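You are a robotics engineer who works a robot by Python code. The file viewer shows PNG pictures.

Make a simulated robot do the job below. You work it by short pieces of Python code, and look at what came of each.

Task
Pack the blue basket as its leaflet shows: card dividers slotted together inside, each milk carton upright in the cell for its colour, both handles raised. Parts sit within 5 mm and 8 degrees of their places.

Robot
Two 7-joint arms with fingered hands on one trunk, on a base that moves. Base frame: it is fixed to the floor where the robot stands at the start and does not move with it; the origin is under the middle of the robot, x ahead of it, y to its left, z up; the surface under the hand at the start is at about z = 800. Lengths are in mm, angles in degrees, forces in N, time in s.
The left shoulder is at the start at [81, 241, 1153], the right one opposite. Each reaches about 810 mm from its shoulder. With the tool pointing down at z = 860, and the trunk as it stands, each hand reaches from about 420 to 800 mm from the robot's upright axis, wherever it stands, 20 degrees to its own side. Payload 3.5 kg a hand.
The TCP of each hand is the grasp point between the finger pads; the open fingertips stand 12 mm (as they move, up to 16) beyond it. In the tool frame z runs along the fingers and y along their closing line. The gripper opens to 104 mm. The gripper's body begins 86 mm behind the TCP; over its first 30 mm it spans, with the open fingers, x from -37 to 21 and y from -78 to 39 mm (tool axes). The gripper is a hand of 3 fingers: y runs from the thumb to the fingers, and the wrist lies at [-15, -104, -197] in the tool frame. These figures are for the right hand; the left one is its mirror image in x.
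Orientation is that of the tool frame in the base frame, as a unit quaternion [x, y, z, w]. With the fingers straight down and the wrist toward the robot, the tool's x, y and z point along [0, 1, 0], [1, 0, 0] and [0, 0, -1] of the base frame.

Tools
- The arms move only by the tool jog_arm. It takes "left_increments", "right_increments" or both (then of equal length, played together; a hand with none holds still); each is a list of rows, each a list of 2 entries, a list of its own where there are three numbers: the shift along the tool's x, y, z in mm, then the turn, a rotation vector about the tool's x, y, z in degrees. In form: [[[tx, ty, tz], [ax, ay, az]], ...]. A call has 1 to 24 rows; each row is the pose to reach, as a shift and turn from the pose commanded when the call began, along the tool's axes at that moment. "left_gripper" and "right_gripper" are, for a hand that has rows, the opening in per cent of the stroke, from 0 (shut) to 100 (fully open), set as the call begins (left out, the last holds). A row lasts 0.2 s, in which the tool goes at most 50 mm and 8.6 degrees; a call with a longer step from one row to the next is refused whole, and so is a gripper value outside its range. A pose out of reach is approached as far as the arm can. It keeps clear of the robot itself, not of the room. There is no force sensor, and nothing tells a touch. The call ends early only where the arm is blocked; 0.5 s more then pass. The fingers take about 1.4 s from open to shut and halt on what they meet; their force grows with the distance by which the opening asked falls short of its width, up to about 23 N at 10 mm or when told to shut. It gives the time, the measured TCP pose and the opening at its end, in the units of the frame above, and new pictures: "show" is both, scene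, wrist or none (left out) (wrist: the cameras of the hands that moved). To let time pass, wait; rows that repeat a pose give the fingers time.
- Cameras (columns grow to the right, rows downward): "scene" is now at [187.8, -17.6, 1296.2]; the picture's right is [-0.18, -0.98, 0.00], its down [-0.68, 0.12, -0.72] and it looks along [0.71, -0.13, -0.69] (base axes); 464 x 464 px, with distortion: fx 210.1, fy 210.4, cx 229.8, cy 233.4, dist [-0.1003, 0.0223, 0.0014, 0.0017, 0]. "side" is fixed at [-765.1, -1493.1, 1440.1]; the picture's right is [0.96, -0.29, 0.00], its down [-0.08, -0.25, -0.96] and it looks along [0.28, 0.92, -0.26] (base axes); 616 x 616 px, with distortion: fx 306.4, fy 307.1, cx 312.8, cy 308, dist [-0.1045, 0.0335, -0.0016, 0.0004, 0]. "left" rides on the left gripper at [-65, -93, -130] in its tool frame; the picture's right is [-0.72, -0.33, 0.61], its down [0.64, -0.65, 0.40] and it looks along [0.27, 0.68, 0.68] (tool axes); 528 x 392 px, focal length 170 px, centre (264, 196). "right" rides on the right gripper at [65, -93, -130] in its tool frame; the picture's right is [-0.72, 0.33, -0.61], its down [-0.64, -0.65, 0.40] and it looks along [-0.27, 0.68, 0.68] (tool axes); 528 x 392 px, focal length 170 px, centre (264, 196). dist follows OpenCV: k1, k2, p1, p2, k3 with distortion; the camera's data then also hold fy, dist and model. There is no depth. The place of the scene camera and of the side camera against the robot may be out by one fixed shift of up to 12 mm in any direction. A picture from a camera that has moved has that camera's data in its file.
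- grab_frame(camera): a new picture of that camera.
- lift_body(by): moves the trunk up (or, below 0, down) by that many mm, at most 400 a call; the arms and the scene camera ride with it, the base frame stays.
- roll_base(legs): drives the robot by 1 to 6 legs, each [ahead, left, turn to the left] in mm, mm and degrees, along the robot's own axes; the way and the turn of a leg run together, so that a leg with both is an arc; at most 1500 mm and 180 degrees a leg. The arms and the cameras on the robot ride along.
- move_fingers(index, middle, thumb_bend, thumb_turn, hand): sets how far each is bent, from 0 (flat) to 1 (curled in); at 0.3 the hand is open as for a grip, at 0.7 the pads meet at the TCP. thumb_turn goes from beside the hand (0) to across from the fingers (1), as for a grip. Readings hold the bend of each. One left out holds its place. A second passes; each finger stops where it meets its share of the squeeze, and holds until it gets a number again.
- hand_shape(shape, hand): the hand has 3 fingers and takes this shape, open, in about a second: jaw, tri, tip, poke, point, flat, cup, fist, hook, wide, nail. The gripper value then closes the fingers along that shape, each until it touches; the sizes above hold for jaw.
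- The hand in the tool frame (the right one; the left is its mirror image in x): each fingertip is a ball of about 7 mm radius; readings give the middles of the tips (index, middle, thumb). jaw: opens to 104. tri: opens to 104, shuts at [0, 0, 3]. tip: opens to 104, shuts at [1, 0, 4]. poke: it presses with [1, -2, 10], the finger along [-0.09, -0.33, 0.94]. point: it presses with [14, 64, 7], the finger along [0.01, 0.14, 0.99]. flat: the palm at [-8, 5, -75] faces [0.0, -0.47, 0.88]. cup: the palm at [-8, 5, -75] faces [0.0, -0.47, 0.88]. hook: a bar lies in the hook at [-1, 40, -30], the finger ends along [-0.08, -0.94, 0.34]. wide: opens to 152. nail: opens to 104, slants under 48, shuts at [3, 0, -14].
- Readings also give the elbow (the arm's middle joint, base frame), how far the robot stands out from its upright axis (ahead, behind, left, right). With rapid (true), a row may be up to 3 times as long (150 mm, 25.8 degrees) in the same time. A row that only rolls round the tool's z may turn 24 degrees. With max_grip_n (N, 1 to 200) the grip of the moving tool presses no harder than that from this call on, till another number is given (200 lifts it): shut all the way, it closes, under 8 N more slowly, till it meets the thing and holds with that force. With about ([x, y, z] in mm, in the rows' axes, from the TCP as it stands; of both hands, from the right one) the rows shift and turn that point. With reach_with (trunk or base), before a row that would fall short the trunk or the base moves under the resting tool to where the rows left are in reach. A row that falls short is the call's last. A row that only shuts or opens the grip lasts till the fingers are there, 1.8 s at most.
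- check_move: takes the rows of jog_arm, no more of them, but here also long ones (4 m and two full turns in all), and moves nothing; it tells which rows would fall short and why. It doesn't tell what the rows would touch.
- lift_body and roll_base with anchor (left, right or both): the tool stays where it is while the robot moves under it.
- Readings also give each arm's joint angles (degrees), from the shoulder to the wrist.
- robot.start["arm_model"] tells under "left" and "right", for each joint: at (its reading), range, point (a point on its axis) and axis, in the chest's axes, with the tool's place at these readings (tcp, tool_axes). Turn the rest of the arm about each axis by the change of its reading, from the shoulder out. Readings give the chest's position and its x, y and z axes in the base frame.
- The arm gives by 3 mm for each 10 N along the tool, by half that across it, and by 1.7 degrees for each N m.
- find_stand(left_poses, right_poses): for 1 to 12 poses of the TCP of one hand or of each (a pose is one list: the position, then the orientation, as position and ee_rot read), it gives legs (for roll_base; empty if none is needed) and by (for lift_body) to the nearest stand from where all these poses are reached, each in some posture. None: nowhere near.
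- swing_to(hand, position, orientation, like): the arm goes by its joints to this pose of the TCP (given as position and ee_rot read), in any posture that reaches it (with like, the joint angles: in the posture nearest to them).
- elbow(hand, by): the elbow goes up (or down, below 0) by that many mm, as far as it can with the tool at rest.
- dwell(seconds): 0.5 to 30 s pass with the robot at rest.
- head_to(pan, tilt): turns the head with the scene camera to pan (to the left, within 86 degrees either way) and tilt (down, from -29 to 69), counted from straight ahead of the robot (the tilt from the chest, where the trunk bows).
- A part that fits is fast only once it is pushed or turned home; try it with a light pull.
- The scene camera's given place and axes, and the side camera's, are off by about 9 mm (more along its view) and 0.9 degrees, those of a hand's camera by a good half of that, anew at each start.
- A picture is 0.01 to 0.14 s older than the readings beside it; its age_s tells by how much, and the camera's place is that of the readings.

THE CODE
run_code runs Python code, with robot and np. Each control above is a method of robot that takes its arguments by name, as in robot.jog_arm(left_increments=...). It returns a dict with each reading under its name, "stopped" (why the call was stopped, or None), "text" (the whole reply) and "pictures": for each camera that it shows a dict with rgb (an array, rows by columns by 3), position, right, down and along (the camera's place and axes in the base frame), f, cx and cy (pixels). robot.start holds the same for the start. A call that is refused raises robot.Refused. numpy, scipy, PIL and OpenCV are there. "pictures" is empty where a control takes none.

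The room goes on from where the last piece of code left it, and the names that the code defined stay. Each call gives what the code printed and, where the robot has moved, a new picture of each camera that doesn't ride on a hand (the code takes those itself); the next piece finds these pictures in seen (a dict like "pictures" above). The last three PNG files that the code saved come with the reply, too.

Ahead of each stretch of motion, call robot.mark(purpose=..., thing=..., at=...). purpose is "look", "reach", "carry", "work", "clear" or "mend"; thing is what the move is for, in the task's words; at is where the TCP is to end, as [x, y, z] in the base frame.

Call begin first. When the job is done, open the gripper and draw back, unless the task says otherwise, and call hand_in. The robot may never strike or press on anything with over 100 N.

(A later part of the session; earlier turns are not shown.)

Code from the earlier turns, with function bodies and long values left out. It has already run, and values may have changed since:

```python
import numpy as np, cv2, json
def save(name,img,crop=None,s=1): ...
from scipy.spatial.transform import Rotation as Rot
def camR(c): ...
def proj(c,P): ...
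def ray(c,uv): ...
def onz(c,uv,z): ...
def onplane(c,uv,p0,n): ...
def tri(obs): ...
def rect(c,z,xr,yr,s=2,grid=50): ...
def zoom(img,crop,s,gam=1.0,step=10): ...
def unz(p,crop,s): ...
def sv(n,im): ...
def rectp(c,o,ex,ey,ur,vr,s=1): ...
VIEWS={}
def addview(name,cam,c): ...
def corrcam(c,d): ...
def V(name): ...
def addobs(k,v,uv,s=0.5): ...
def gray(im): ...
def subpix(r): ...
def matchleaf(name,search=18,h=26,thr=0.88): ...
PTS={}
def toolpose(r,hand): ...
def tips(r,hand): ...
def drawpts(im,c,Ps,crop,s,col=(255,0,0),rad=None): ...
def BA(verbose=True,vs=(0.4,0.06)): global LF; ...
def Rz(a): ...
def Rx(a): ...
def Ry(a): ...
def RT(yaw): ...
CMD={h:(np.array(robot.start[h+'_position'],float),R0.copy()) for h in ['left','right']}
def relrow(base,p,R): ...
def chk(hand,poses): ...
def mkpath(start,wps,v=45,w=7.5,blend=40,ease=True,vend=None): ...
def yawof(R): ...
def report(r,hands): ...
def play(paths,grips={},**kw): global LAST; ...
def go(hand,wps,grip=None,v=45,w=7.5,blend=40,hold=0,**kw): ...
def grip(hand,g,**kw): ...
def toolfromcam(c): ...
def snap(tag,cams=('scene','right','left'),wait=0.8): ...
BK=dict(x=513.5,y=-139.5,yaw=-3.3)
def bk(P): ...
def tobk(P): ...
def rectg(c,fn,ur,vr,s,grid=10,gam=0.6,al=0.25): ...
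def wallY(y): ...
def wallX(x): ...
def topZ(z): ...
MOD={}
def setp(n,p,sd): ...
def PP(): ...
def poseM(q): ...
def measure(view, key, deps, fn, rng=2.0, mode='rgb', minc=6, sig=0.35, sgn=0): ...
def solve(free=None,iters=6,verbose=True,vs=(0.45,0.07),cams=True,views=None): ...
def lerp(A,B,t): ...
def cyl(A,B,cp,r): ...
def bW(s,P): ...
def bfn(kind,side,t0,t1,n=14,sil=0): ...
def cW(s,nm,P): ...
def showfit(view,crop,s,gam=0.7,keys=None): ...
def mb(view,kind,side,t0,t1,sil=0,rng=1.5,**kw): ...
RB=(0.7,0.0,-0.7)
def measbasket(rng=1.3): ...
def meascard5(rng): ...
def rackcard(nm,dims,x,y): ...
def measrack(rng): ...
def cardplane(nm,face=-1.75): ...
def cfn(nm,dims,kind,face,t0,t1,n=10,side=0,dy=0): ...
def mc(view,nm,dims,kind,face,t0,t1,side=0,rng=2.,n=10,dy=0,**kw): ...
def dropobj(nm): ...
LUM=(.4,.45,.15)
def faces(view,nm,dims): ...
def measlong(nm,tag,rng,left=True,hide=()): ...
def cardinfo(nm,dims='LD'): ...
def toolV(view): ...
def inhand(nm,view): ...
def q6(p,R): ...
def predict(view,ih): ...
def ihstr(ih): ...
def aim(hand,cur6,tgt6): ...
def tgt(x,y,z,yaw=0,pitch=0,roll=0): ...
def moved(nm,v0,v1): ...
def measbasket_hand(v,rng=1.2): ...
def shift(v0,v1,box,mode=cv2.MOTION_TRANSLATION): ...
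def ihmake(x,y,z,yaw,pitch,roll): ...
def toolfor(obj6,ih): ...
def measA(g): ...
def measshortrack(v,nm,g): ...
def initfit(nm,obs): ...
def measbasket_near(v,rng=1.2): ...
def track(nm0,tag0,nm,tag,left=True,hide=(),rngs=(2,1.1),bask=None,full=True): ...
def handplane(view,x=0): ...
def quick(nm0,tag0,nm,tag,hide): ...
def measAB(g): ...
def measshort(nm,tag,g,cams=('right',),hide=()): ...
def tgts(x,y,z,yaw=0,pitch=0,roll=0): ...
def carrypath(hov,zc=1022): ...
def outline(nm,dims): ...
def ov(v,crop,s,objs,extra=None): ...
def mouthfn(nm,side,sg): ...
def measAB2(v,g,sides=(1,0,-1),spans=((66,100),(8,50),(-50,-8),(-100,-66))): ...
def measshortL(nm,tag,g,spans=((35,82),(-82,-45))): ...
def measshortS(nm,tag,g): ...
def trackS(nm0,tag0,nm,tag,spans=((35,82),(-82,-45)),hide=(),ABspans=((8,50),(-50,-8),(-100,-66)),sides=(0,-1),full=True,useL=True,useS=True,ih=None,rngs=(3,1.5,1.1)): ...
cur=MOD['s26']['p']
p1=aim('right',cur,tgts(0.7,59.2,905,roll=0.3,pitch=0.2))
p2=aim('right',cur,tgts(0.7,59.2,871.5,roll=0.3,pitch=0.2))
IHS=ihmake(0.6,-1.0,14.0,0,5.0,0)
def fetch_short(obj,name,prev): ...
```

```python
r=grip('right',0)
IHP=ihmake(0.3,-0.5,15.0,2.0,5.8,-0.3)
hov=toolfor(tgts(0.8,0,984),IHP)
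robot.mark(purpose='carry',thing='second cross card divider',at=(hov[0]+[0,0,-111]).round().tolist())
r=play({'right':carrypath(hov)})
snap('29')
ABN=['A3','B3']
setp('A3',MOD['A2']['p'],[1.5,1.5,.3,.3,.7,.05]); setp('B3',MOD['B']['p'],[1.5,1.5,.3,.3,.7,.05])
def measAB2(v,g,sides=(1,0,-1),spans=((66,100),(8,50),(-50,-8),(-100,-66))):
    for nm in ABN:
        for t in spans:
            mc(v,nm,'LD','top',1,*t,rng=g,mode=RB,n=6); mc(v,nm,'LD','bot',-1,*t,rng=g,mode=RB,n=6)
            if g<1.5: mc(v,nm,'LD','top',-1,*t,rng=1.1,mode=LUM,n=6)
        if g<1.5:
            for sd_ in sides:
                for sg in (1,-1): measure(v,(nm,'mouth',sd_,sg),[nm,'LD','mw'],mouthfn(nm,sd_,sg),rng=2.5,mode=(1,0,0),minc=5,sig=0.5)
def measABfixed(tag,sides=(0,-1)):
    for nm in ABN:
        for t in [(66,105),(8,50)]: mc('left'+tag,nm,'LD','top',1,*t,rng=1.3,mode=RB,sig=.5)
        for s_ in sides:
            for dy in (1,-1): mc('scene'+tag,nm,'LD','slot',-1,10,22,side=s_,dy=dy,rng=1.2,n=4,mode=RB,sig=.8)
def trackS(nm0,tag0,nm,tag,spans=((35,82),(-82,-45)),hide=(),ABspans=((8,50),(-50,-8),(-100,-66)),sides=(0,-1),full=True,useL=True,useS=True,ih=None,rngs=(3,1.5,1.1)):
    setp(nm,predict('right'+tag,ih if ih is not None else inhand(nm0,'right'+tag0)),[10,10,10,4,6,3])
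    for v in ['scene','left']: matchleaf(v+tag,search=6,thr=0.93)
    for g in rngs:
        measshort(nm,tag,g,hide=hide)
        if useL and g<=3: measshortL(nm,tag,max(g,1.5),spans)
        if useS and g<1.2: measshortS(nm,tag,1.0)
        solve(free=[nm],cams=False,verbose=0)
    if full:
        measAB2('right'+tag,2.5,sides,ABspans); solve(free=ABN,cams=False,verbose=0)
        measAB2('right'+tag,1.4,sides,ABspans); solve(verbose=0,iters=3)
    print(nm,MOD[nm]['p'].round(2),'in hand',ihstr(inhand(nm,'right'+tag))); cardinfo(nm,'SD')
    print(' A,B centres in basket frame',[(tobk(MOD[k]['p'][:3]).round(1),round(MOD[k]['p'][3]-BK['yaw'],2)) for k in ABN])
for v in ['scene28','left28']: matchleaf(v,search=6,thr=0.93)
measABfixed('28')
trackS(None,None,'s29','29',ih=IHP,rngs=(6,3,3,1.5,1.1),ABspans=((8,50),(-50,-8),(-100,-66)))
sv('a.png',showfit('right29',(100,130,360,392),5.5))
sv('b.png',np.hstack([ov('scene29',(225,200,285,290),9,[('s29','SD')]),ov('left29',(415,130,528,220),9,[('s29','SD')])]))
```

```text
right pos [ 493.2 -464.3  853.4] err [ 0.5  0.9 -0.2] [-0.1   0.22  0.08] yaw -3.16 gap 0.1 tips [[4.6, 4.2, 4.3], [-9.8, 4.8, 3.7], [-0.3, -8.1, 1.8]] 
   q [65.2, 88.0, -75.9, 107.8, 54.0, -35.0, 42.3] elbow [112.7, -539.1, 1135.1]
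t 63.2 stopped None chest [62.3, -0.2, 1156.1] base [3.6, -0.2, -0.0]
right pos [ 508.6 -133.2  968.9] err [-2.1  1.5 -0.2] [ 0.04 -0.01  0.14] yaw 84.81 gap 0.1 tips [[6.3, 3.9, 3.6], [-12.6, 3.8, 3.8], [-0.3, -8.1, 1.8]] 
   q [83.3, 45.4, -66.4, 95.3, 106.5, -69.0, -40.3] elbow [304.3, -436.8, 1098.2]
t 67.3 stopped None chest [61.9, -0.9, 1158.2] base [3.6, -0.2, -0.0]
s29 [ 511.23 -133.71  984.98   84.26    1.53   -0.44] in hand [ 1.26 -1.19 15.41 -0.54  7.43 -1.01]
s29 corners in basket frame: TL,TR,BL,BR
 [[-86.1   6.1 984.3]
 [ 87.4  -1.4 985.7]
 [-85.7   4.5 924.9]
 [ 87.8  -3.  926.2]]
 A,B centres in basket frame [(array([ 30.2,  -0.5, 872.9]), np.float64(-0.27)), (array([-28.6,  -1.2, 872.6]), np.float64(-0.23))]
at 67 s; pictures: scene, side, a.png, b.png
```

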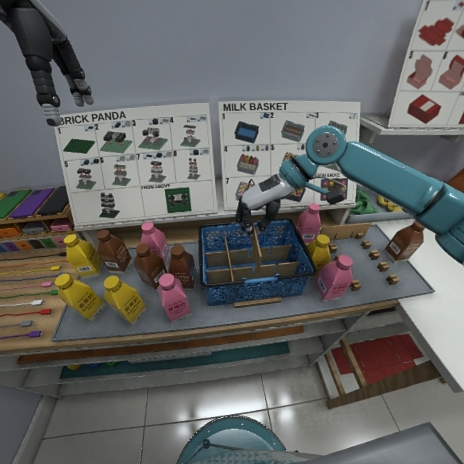

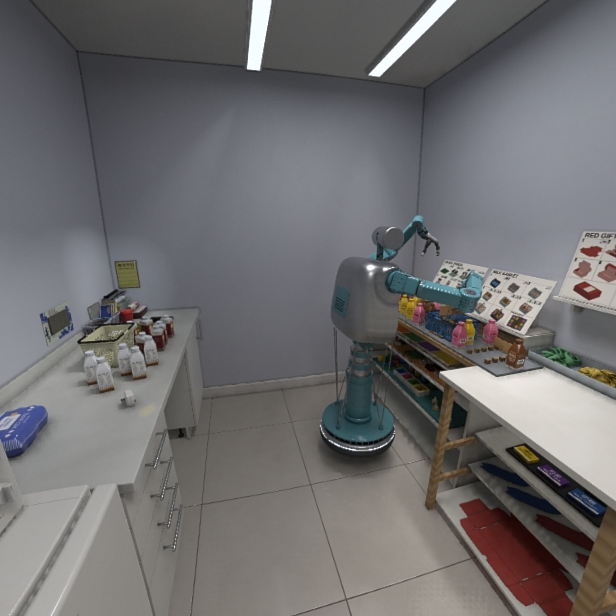

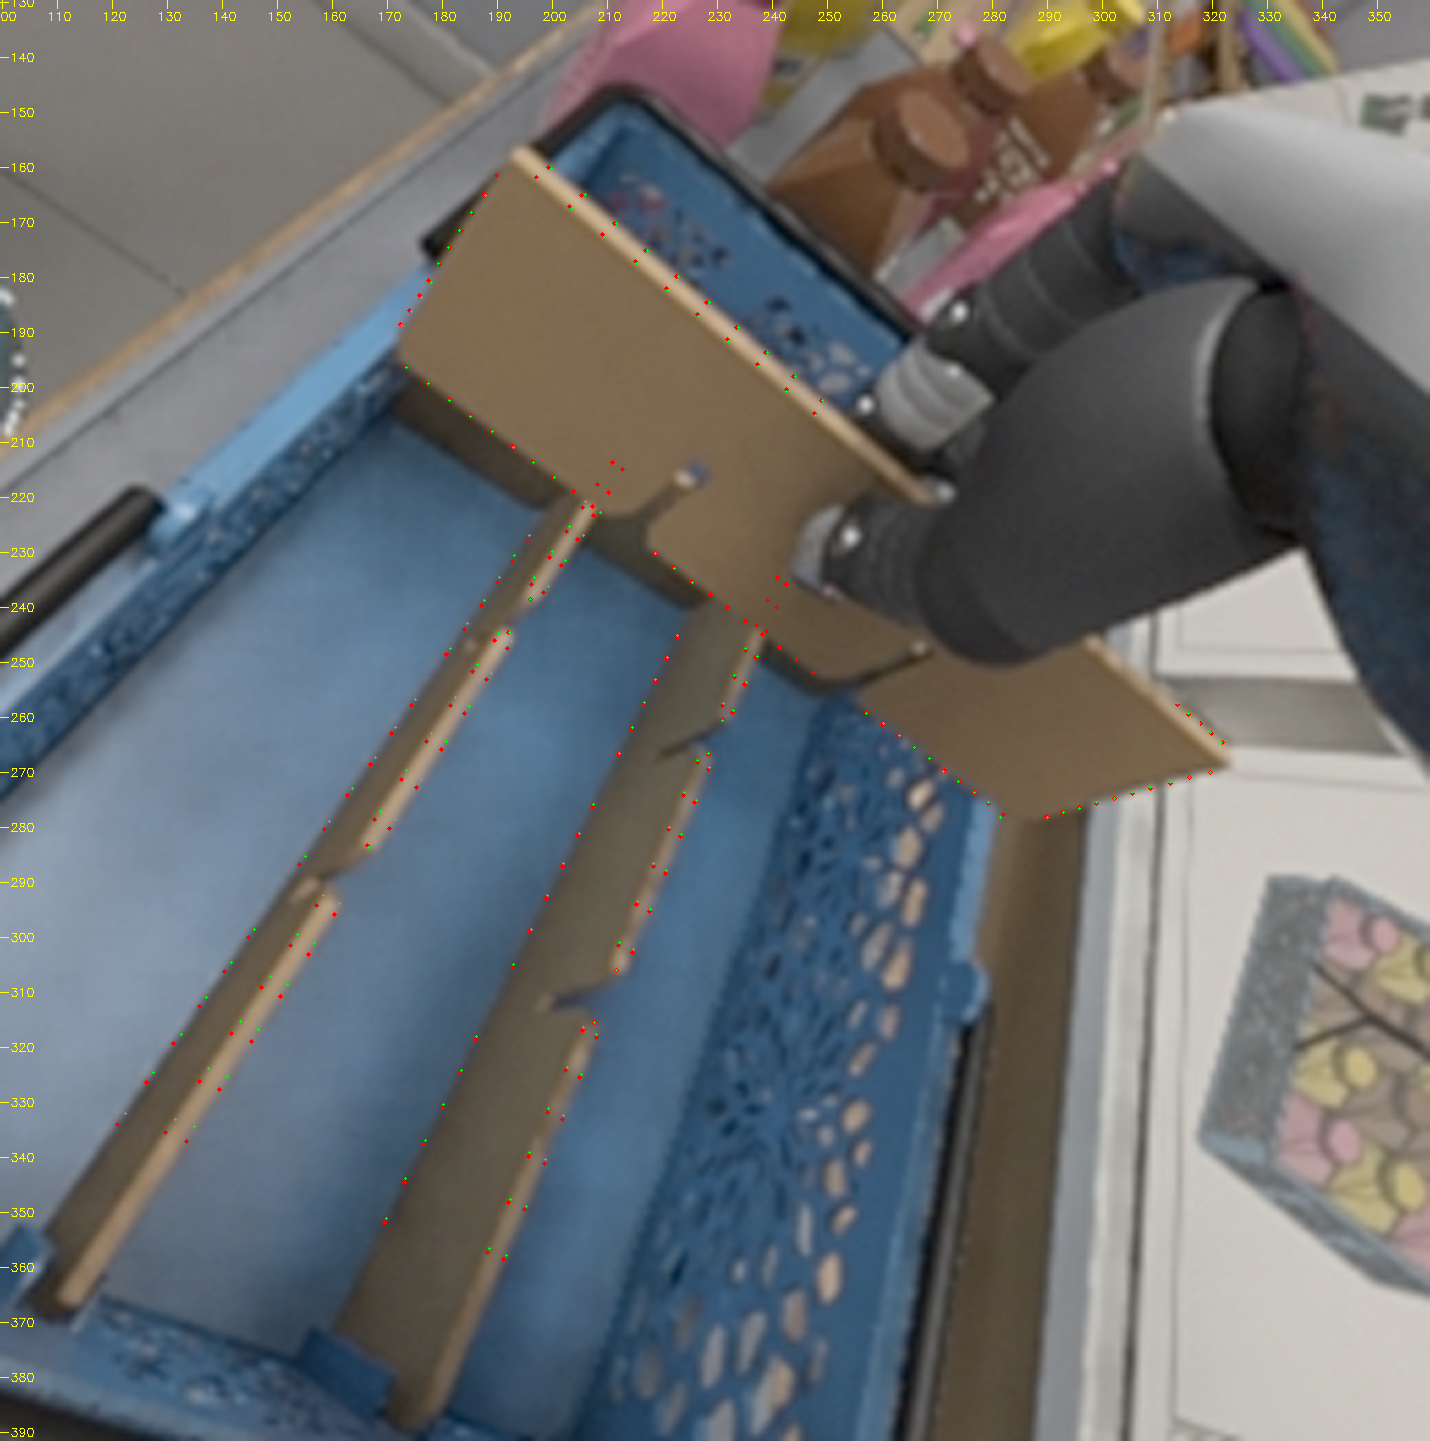

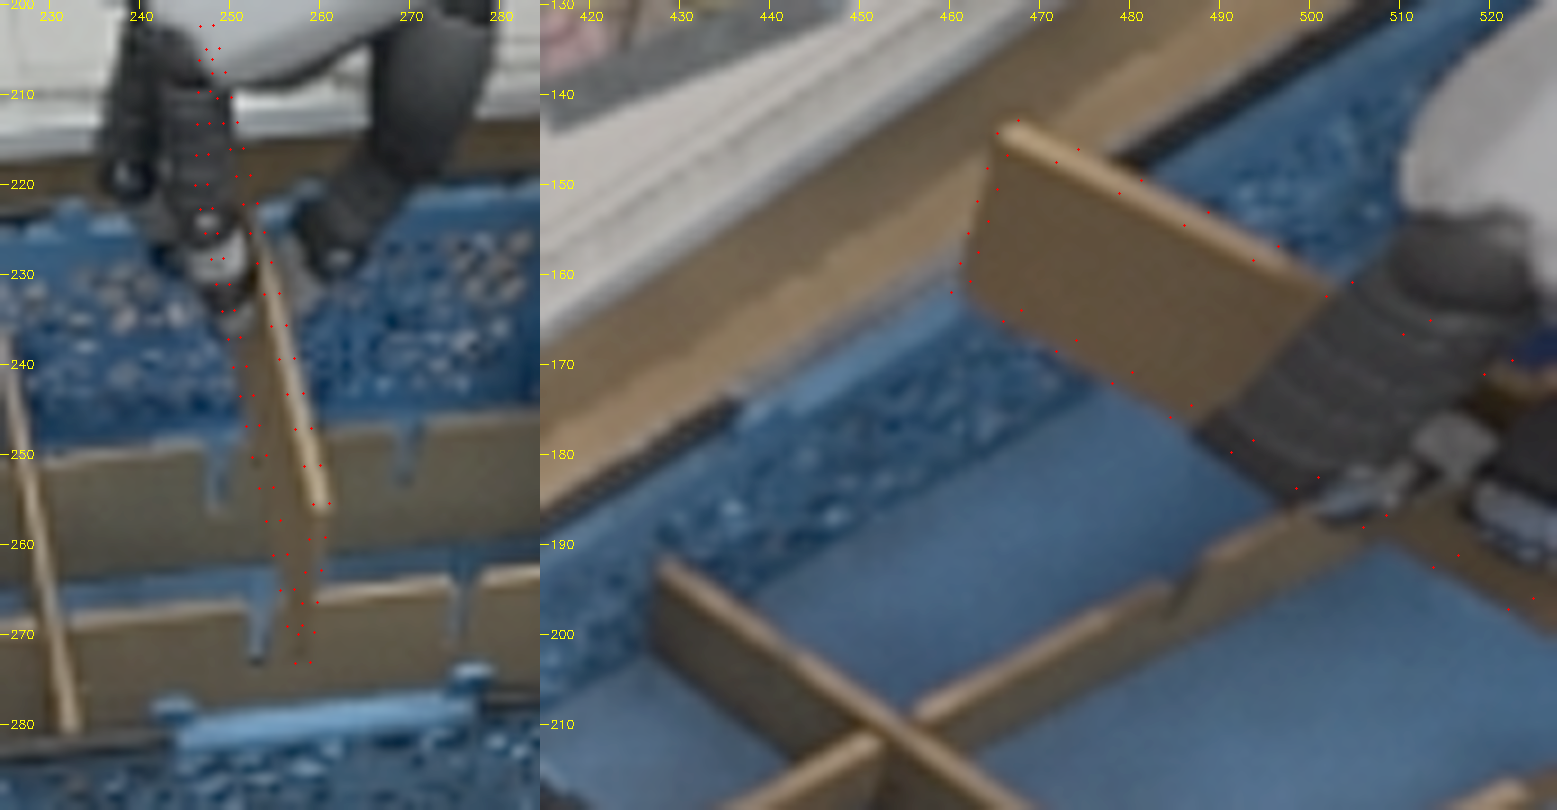

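```python
def aim2(nm,view,target,hand='right',keep=0.3,mean=(0,0.7,0.3)):
    p,R=toolfor(target,inhand(nm,view)); pa,Ra=toolV(view)
    off=keep*(pa-CMD[hand][0])+(1-keep)*np.array(mean)
    dR=Rot.from_matrix(Ra@CMD[hand][1].T).as_rotvec()*keep
    return p-off,Rot.from_rotvec(-dR).as_matrix()@R
p1=aim2('s29','right29',tgts(0.8,-0.8,979,yaw=0.1)); p2=aim2('s29','right29',tgts(0.8,-0.8,938,yaw=0.1)); print(p2[0]-CMD['right'][0])
r=play({'right':mkpath(CMD['right'],[p1],v=4,w=1.6,ease=False)+mkpath(p1,[p2],v=8)})
snap('30'); trackS('s29','29','s30','30',hide=[('right','endL')],ABspans=((-50,-8),(-100,-66)),sides=(-1,))
sv('a.png',showfit('right30',(100,130,360,360),5.5))
sv('b.png',np.hstack([ov('scene30',(225,210,285,300),9,[('s30','SD')]),ov('left30',(415,140,528,230),9,[('s30','SD')])]))
```

```text
[ -0.71533085  -2.27689779 -46.82875716]
right pos [ 506.7 -136.1  931.3] err [-3.3  0.8  9.1] [ 0.02 -0.34  0.4 ] yaw 87.66 gap 0.1 tips [[6.3, 3.9, 3.6], [-12.0, 4.1, 2.6], [1.3, -7.2, 0.9]] 
   q [77.7, 45.0, -66.0, 92.9, 107.1, -67.3, -48.1] elbow [299.3, -438.7, 1076.6]
t 69.5 stopped None chest [58.5, -0.2, 1156.8] base [3.5, -0.2, -0.0]
s30 [ 506.34 -132.3   945.49   85.05    4.45   -7.41] in hand [ 5.1   0.82 14.6  -2.61 11.86 -8.31]
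s30 corners in basket frame: TL,TR,BL,BR
 [[-90.4   5.1 934.3]
 [ 81.8   1.8 956.7]
 [-82.9   0.3 875.7]
 [ 89.4  -2.9 898. ]]
 A,B centres in basket frame [(array([ 30.2,  -1.2, 872.8]), np.float64(-0.16)), (array([-28.5,  -1.7, 872.6]), np.float64(-0.1))]
at 70 s; pictures: scene, side, a.png, b.png
```

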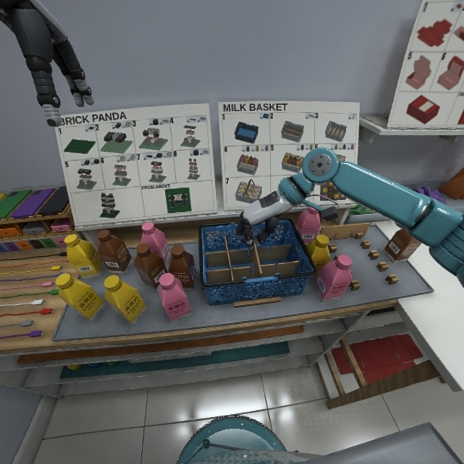

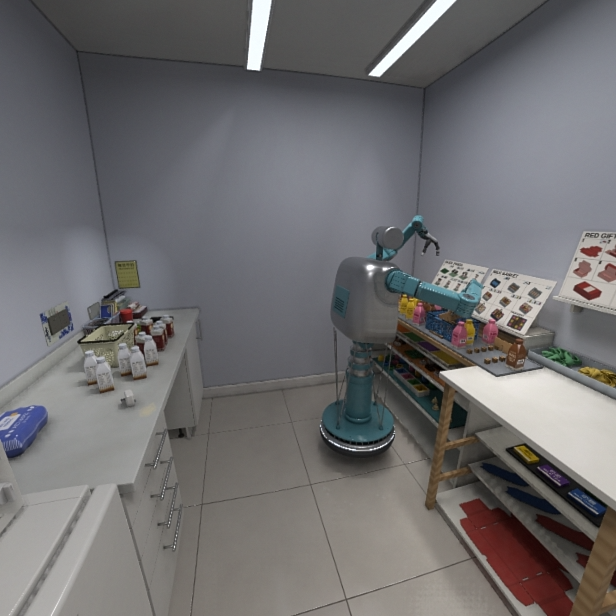

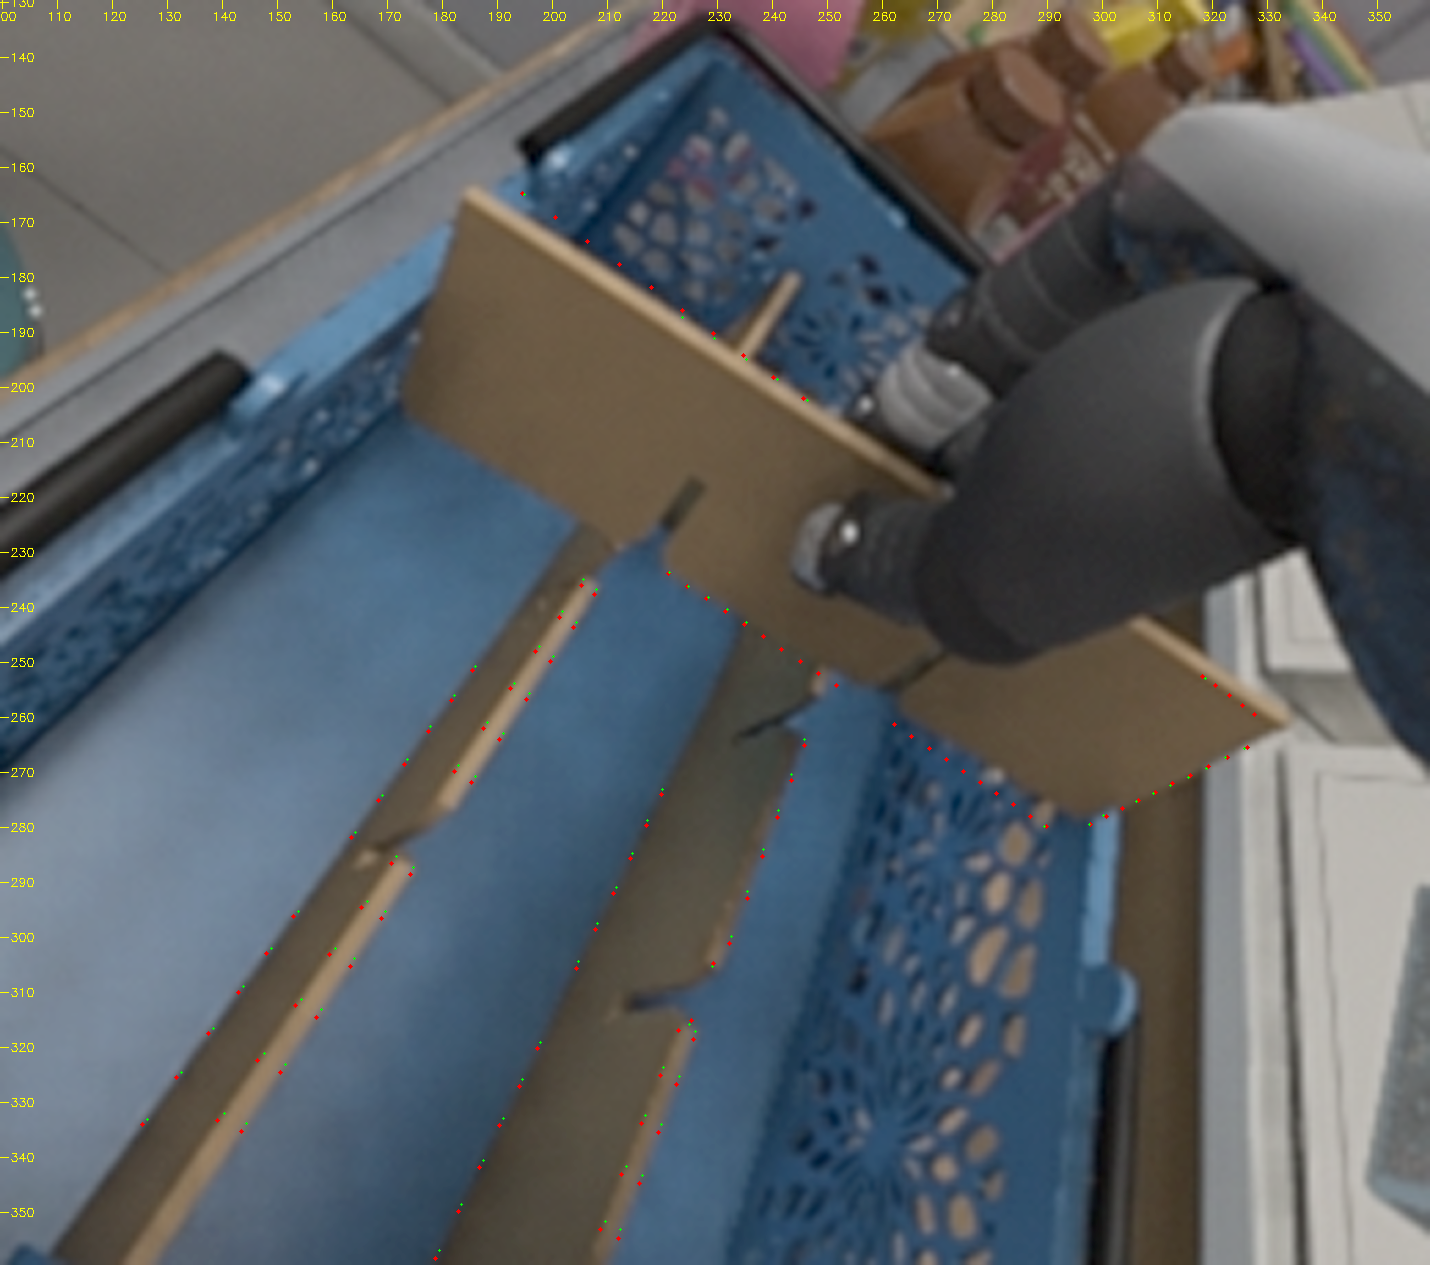

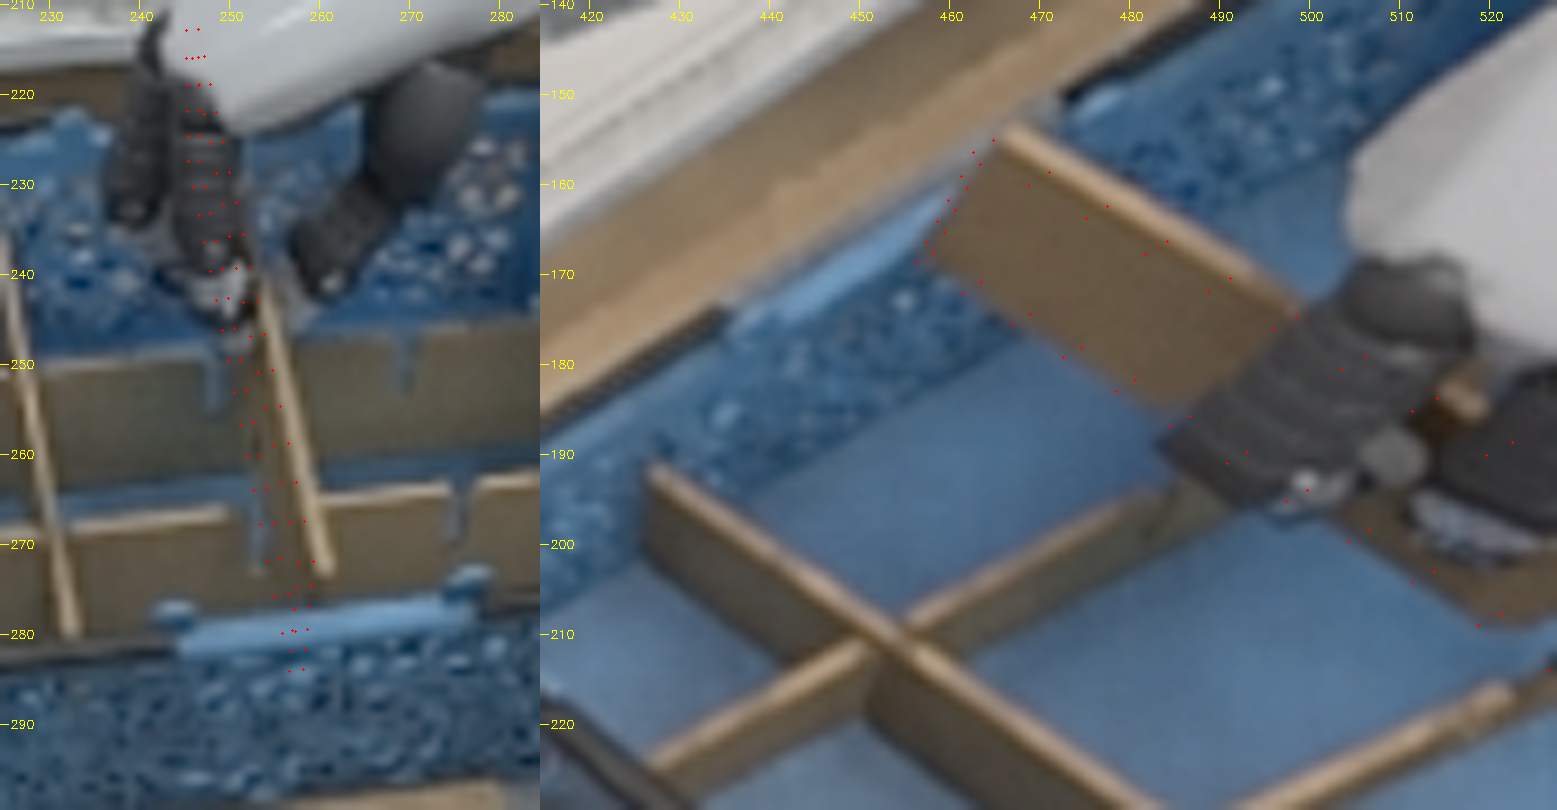

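```python
a5=((100,130),5.5); l9=((415,140),9); s9=((225,210),9)
dropobj('s30')
initfit('s30',[('right30',[0,87,0],unz((467,193),*a5)),('right30',[0,-87,0],unz((1290,720),*a5)),('right30',[-1.75,-85.5,-58.5],unz((1085,816),*a5)),('right30',[-1.75,85.5,-58.5],unz((404,415),*a5)),('right30',[-1.75,29.5,-30],unz((697,483),*a5)),('left30',[0,-87,0],unz((1008-540,130),*l9)),('left30',[1.75,-85.5,-58.5],unz((927-540,266),*l9)),('scene30',[0,87,0],unz((324,573),*s9))])
for g in (2,1.2):
    measshort('s30','30',g,hide=[('right','endL')]); measshortL('s30','30',1.5); measshortS('s30','30',1.0); solve(free=['s30'],cams=False,verbose=0)
print(MOD['s30']['p'].round(2),ihstr(inhand('s30','right30'))); cardinfo('s30','SD')
sv('a.png',showfit('right30',(100,130,360,360),4))
```

```text
[ 504.04 -135.27  946.77   86.68    1.22  -10.86] [ 0.1 -0.2 -0.5 -0.3  0.1  0.6 -0.4 -0.6  0.   0.2  0.3  0.1 -1.5 -1.3  0.2  0.2 -0.4 -0.5  0.2  0.3 -0.5 -0.6]
[ 504.22 -135.31  947.2    86.65    1.47  -10.56] [  2.26   2.82  16.67  -0.95   8.9  -11.24]
s30 corners in basket frame: TL,TR,BL,BR
 [[-91.6   0.1 931.3]
 [ 79.2   0.7 963.1]
 [-80.7  -1.4 873. ]
 [ 90.   -0.8 904.8]]
at 70 s; pictures: a.png
```

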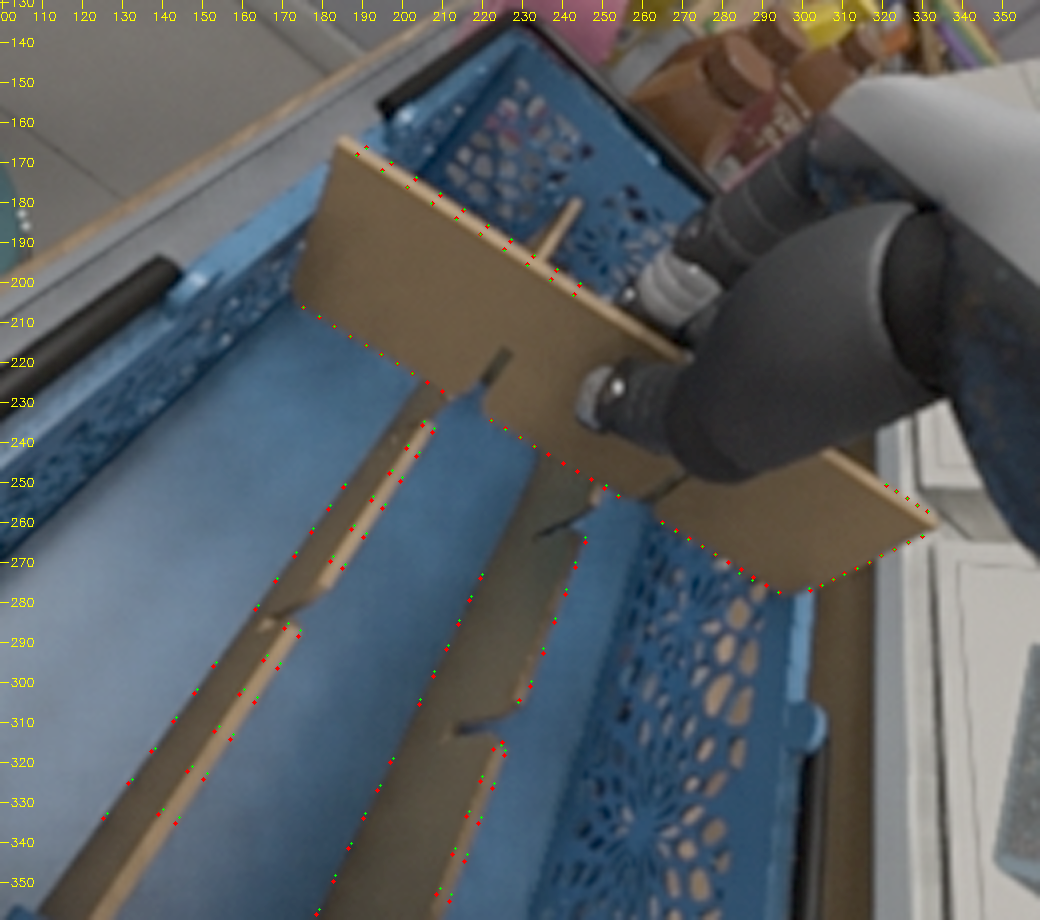

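```python
robot.mark(purpose='mend',thing='second cross card divider',at=[511,-137,962])
dropobj('s30')
ih=inhand('s30','right30'); q=ihstr(ih); ihg=ihmake(1.6,q[1]*0.7,q[2]-0.7,-0.6,8,-9.0)
p,R=toolfor(tgts(0.0,-1,979),ihg); print(p-CMD['right'][0])
p0,Rr=CMD['right']
r=play({'right':[(p0+[0,0,6],Rr),(p0+[0,0,12],Rr)]+mkpath((p0+[0,0,12],Rr),[(p-[0,0.7,0.3],R)],v=8,w=2.2,ease=False)})
snap('31'); trackS(None,None,'s31','31',ih=ihg,rngs=(6,3,3,1.5,1.1),ABspans=((-50,-8),(-100,-66)))
sv('a.png',showfit('right31',(100,130,360,360),5.5))
sv('b.png',np.hstack([ov('scene31',(225,200,285,290),9,[('s31','SD')]),ov('left31',(415,130,528,220),9,[('s31','SD')])]))
```

```text
[-0.1699736   0.60677325 40.62926167]
right pos [ 509.5 -135.7  965. ] err [-0.3  1.3  2.4] [0.22 0.12 0.07] yaw 86.12 gap 0.1 tips [[6.3, 3.9, 3.6], [-12.5, 4.6, 4.3], [0.5, -7.6, 2.0]] 
   q [83.0, 41.8, -66.2, 85.1, 114.8, -75.3, -45.6] elbow [317.0, -423.7, 1095.3]
t 71.1 stopped None chest [61.2, 0.0, 1156.4] base [3.6, -0.2, -0.0]
s31 [ 512.5  -135.58  980.35   86.79    0.03    3.88] in hand [ 2.03  0.16 16.15 -0.61  8.3  -5.19]
s31 corners in basket frame: TL,TR,BL,BR
 [[-84.6   0.5 986.2]
 [ 88.7   0.7 974.5]
 [-88.6   0.5 926.9]
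 [ 84.7   0.7 915.1]]
 A,B centres in basket frame [(array([ 30.1,  -1.4, 872.8]), np.float64(-0.1)), (array([-28.5,  -2.1, 872.6]), np.float64(-0.06))]
at 71 s; pictures: scene, side, a.png, b.png
```

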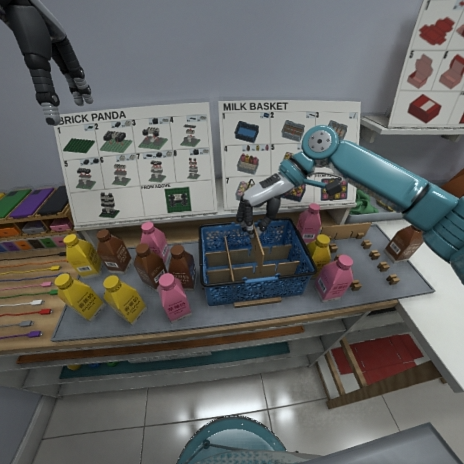

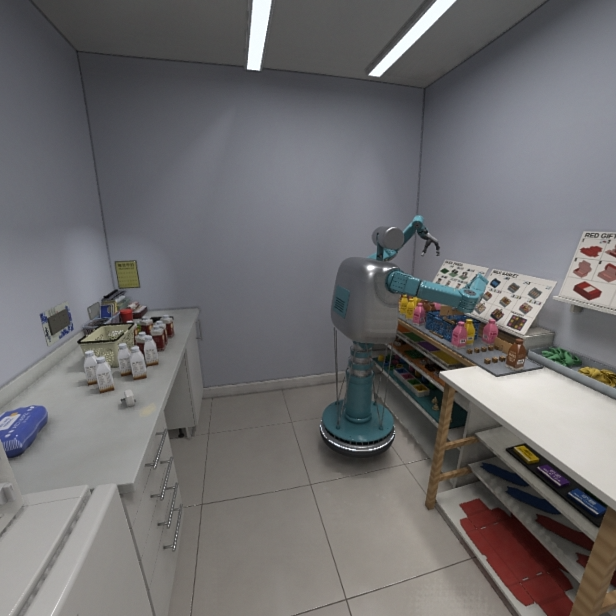

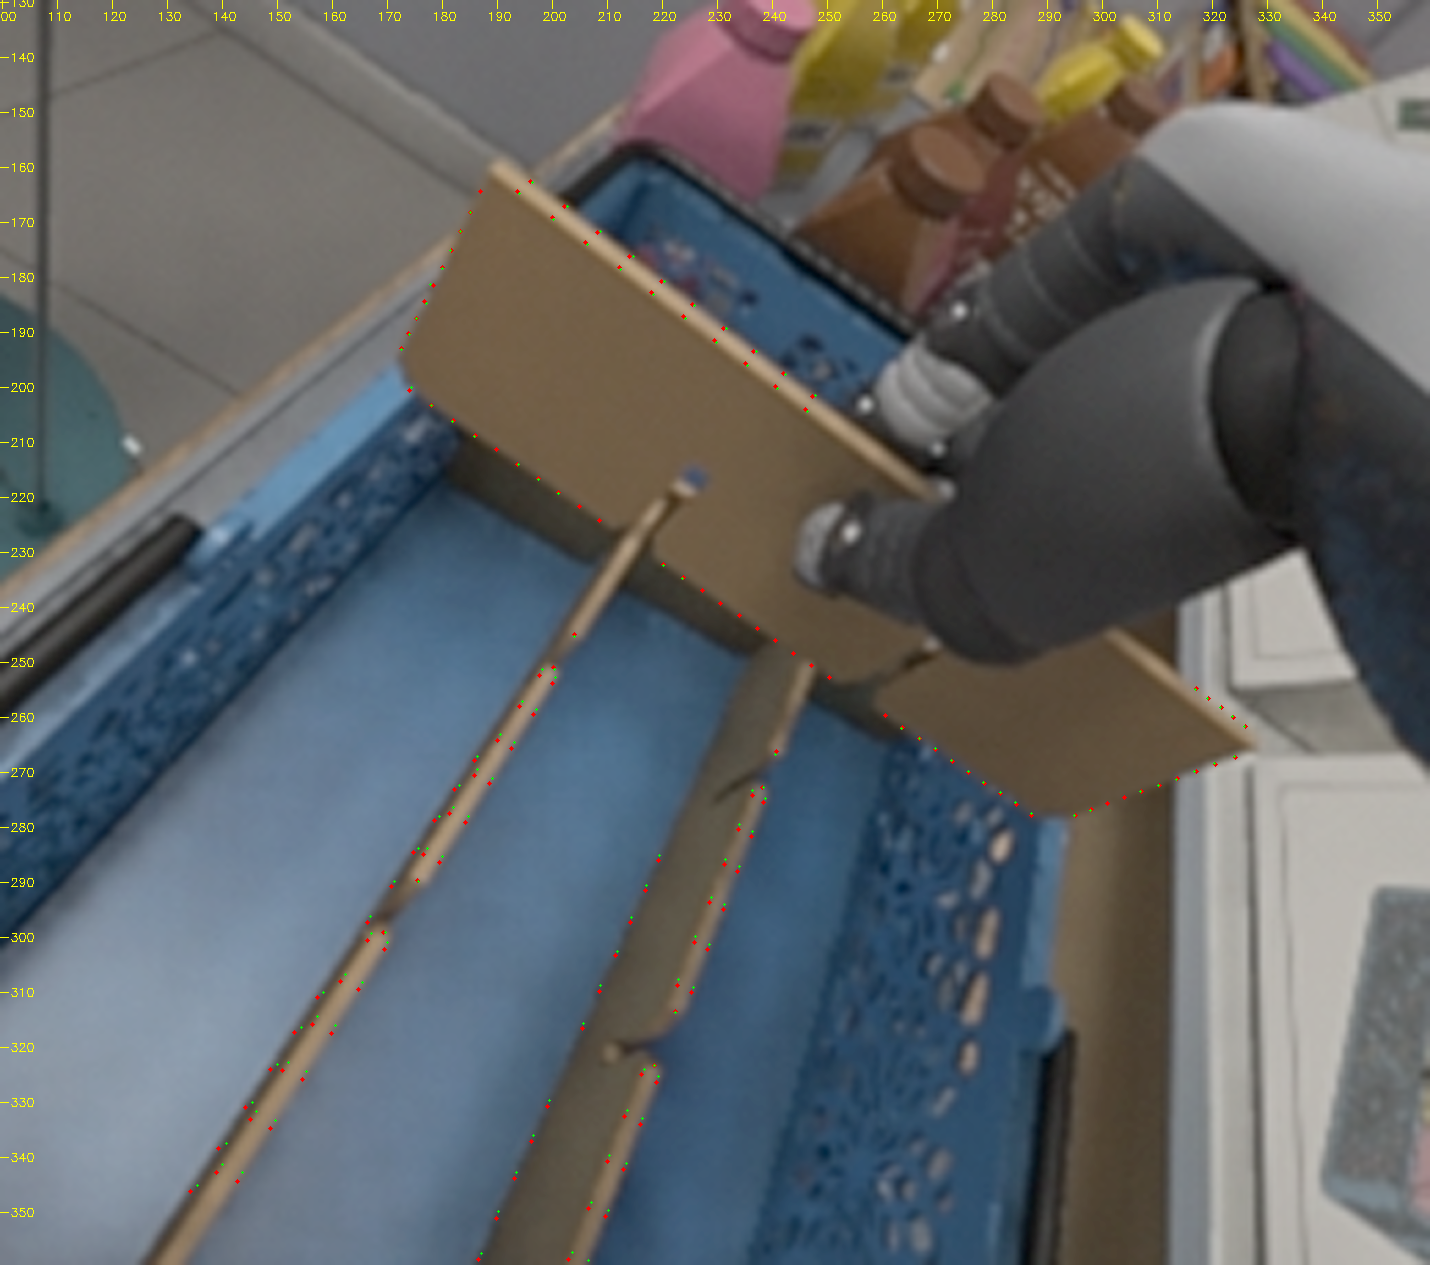

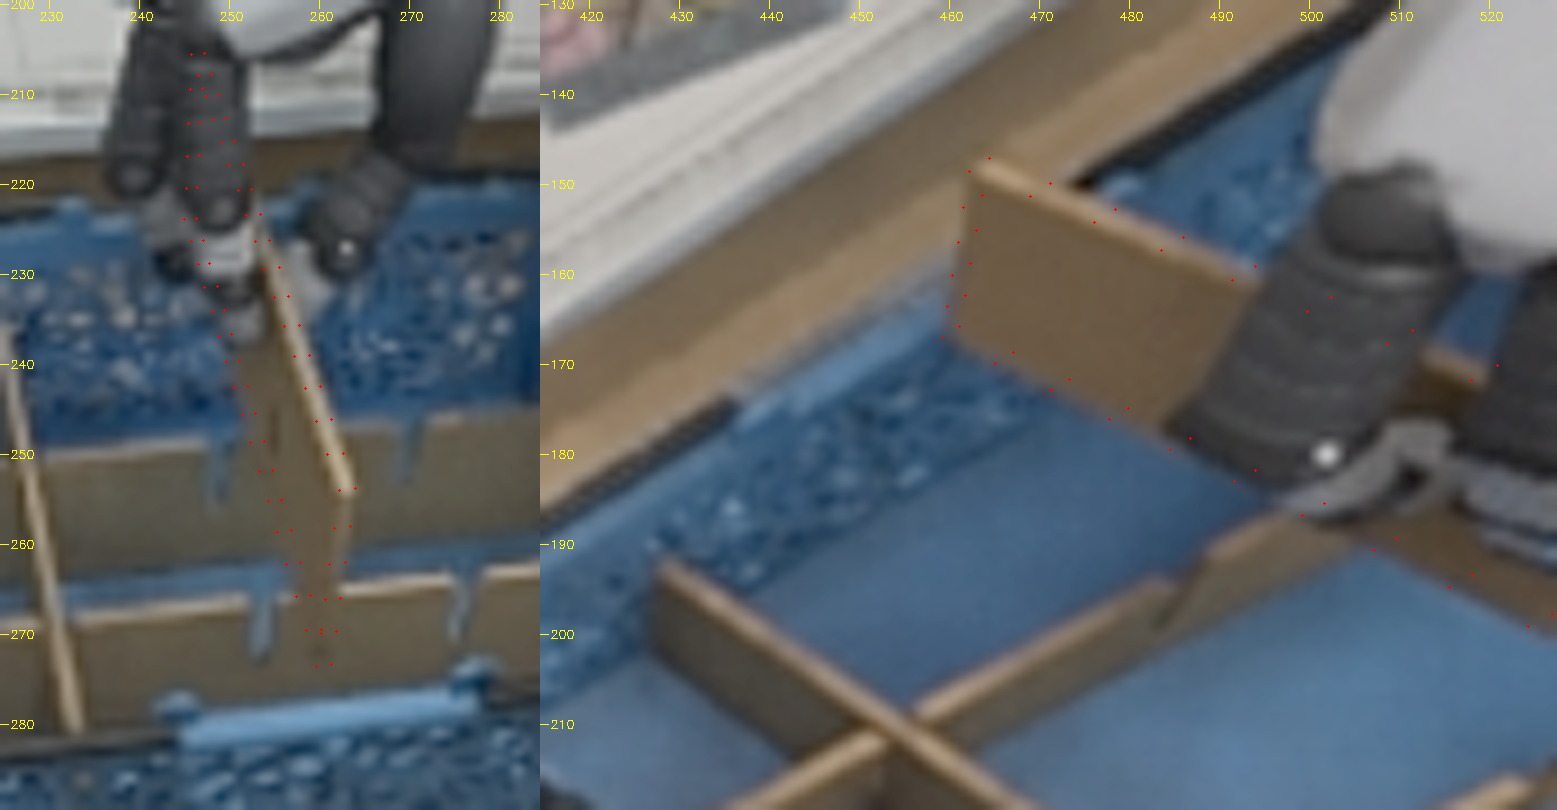

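```python
def newAB(a,b):
    global ABN
    for o,n in zip(ABN,[a,b]): setp(n,MOD[o]['p'],[1.5,1.5,.3,.3,.7,.05])
    ABN=[a,b]
robot.mark(purpose='carry',thing='second cross card divider',at=[511,-138,857])
p1=aim2('s31','right31',tgts(0.3,-1.5,972.5),keep=0.4); print(p1[0]-CMD['right'][0])
r=go('right',[p1],v=4,w=1.5)
newAB('A4','B4')
snap('32'); measABfixed('32',sides=(-1,)); trackS('s31','31','s32','32',ABspans=((-50,-8),(-100,-66)))
sv('a.png',showfit('right32',(100,130,360,360),5.5))
sv('b.png',np.hstack([rectg(V(v),topZ(909.5),(20,-20),(x0,x0-25),12,5,0.6,0.15) for v,x0 in [('right32',100),('left32',100),('right32',-75)]]))
```

```text
[-0.60374001 -1.35299042 -7.13246934]
right pos [ 508.2 -137.6  954.8] err [-1.   0.8 -0.6] [-0.1  -0.28  0.05] yaw 86.67 gap 0.1 tips [[4.7, 4.0, 3.7], [-9.5, 4.8, 4.4], [0.5, -7.6, 2.0]] 
   q [81.4, 44.1, -66.0, 89.6, 112.1, -71.7, -46.5] elbow [311.4, -430.2, 1088.7]
t 72.1 stopped None chest [61.3, -0.1, 1156.4] base [3.6, -0.2, -0.0]
s32 [ 509.7  -137.3   972.77   85.79    0.28   -0.19] in hand [ 2.13  0.18 15.94 -1.67  8.39 -5.24]
s32 corners in basket frame: TL,TR,BL,BR
 [[-87.4   0.2 972.5]
 [ 86.2  -2.6 973.1]
 [-87.2  -0.1 913. ]
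 [ 86.3  -2.9 913.6]]
 A,B centres in basket frame [(array([ 30.9,  -1.9, 872.8]), np.float64(-0.06)), (array([-28.2,  -1.8, 872.6]), np.float64(-0.03))]
at 72 s; pictures: scene, side, a.png, b.png
```

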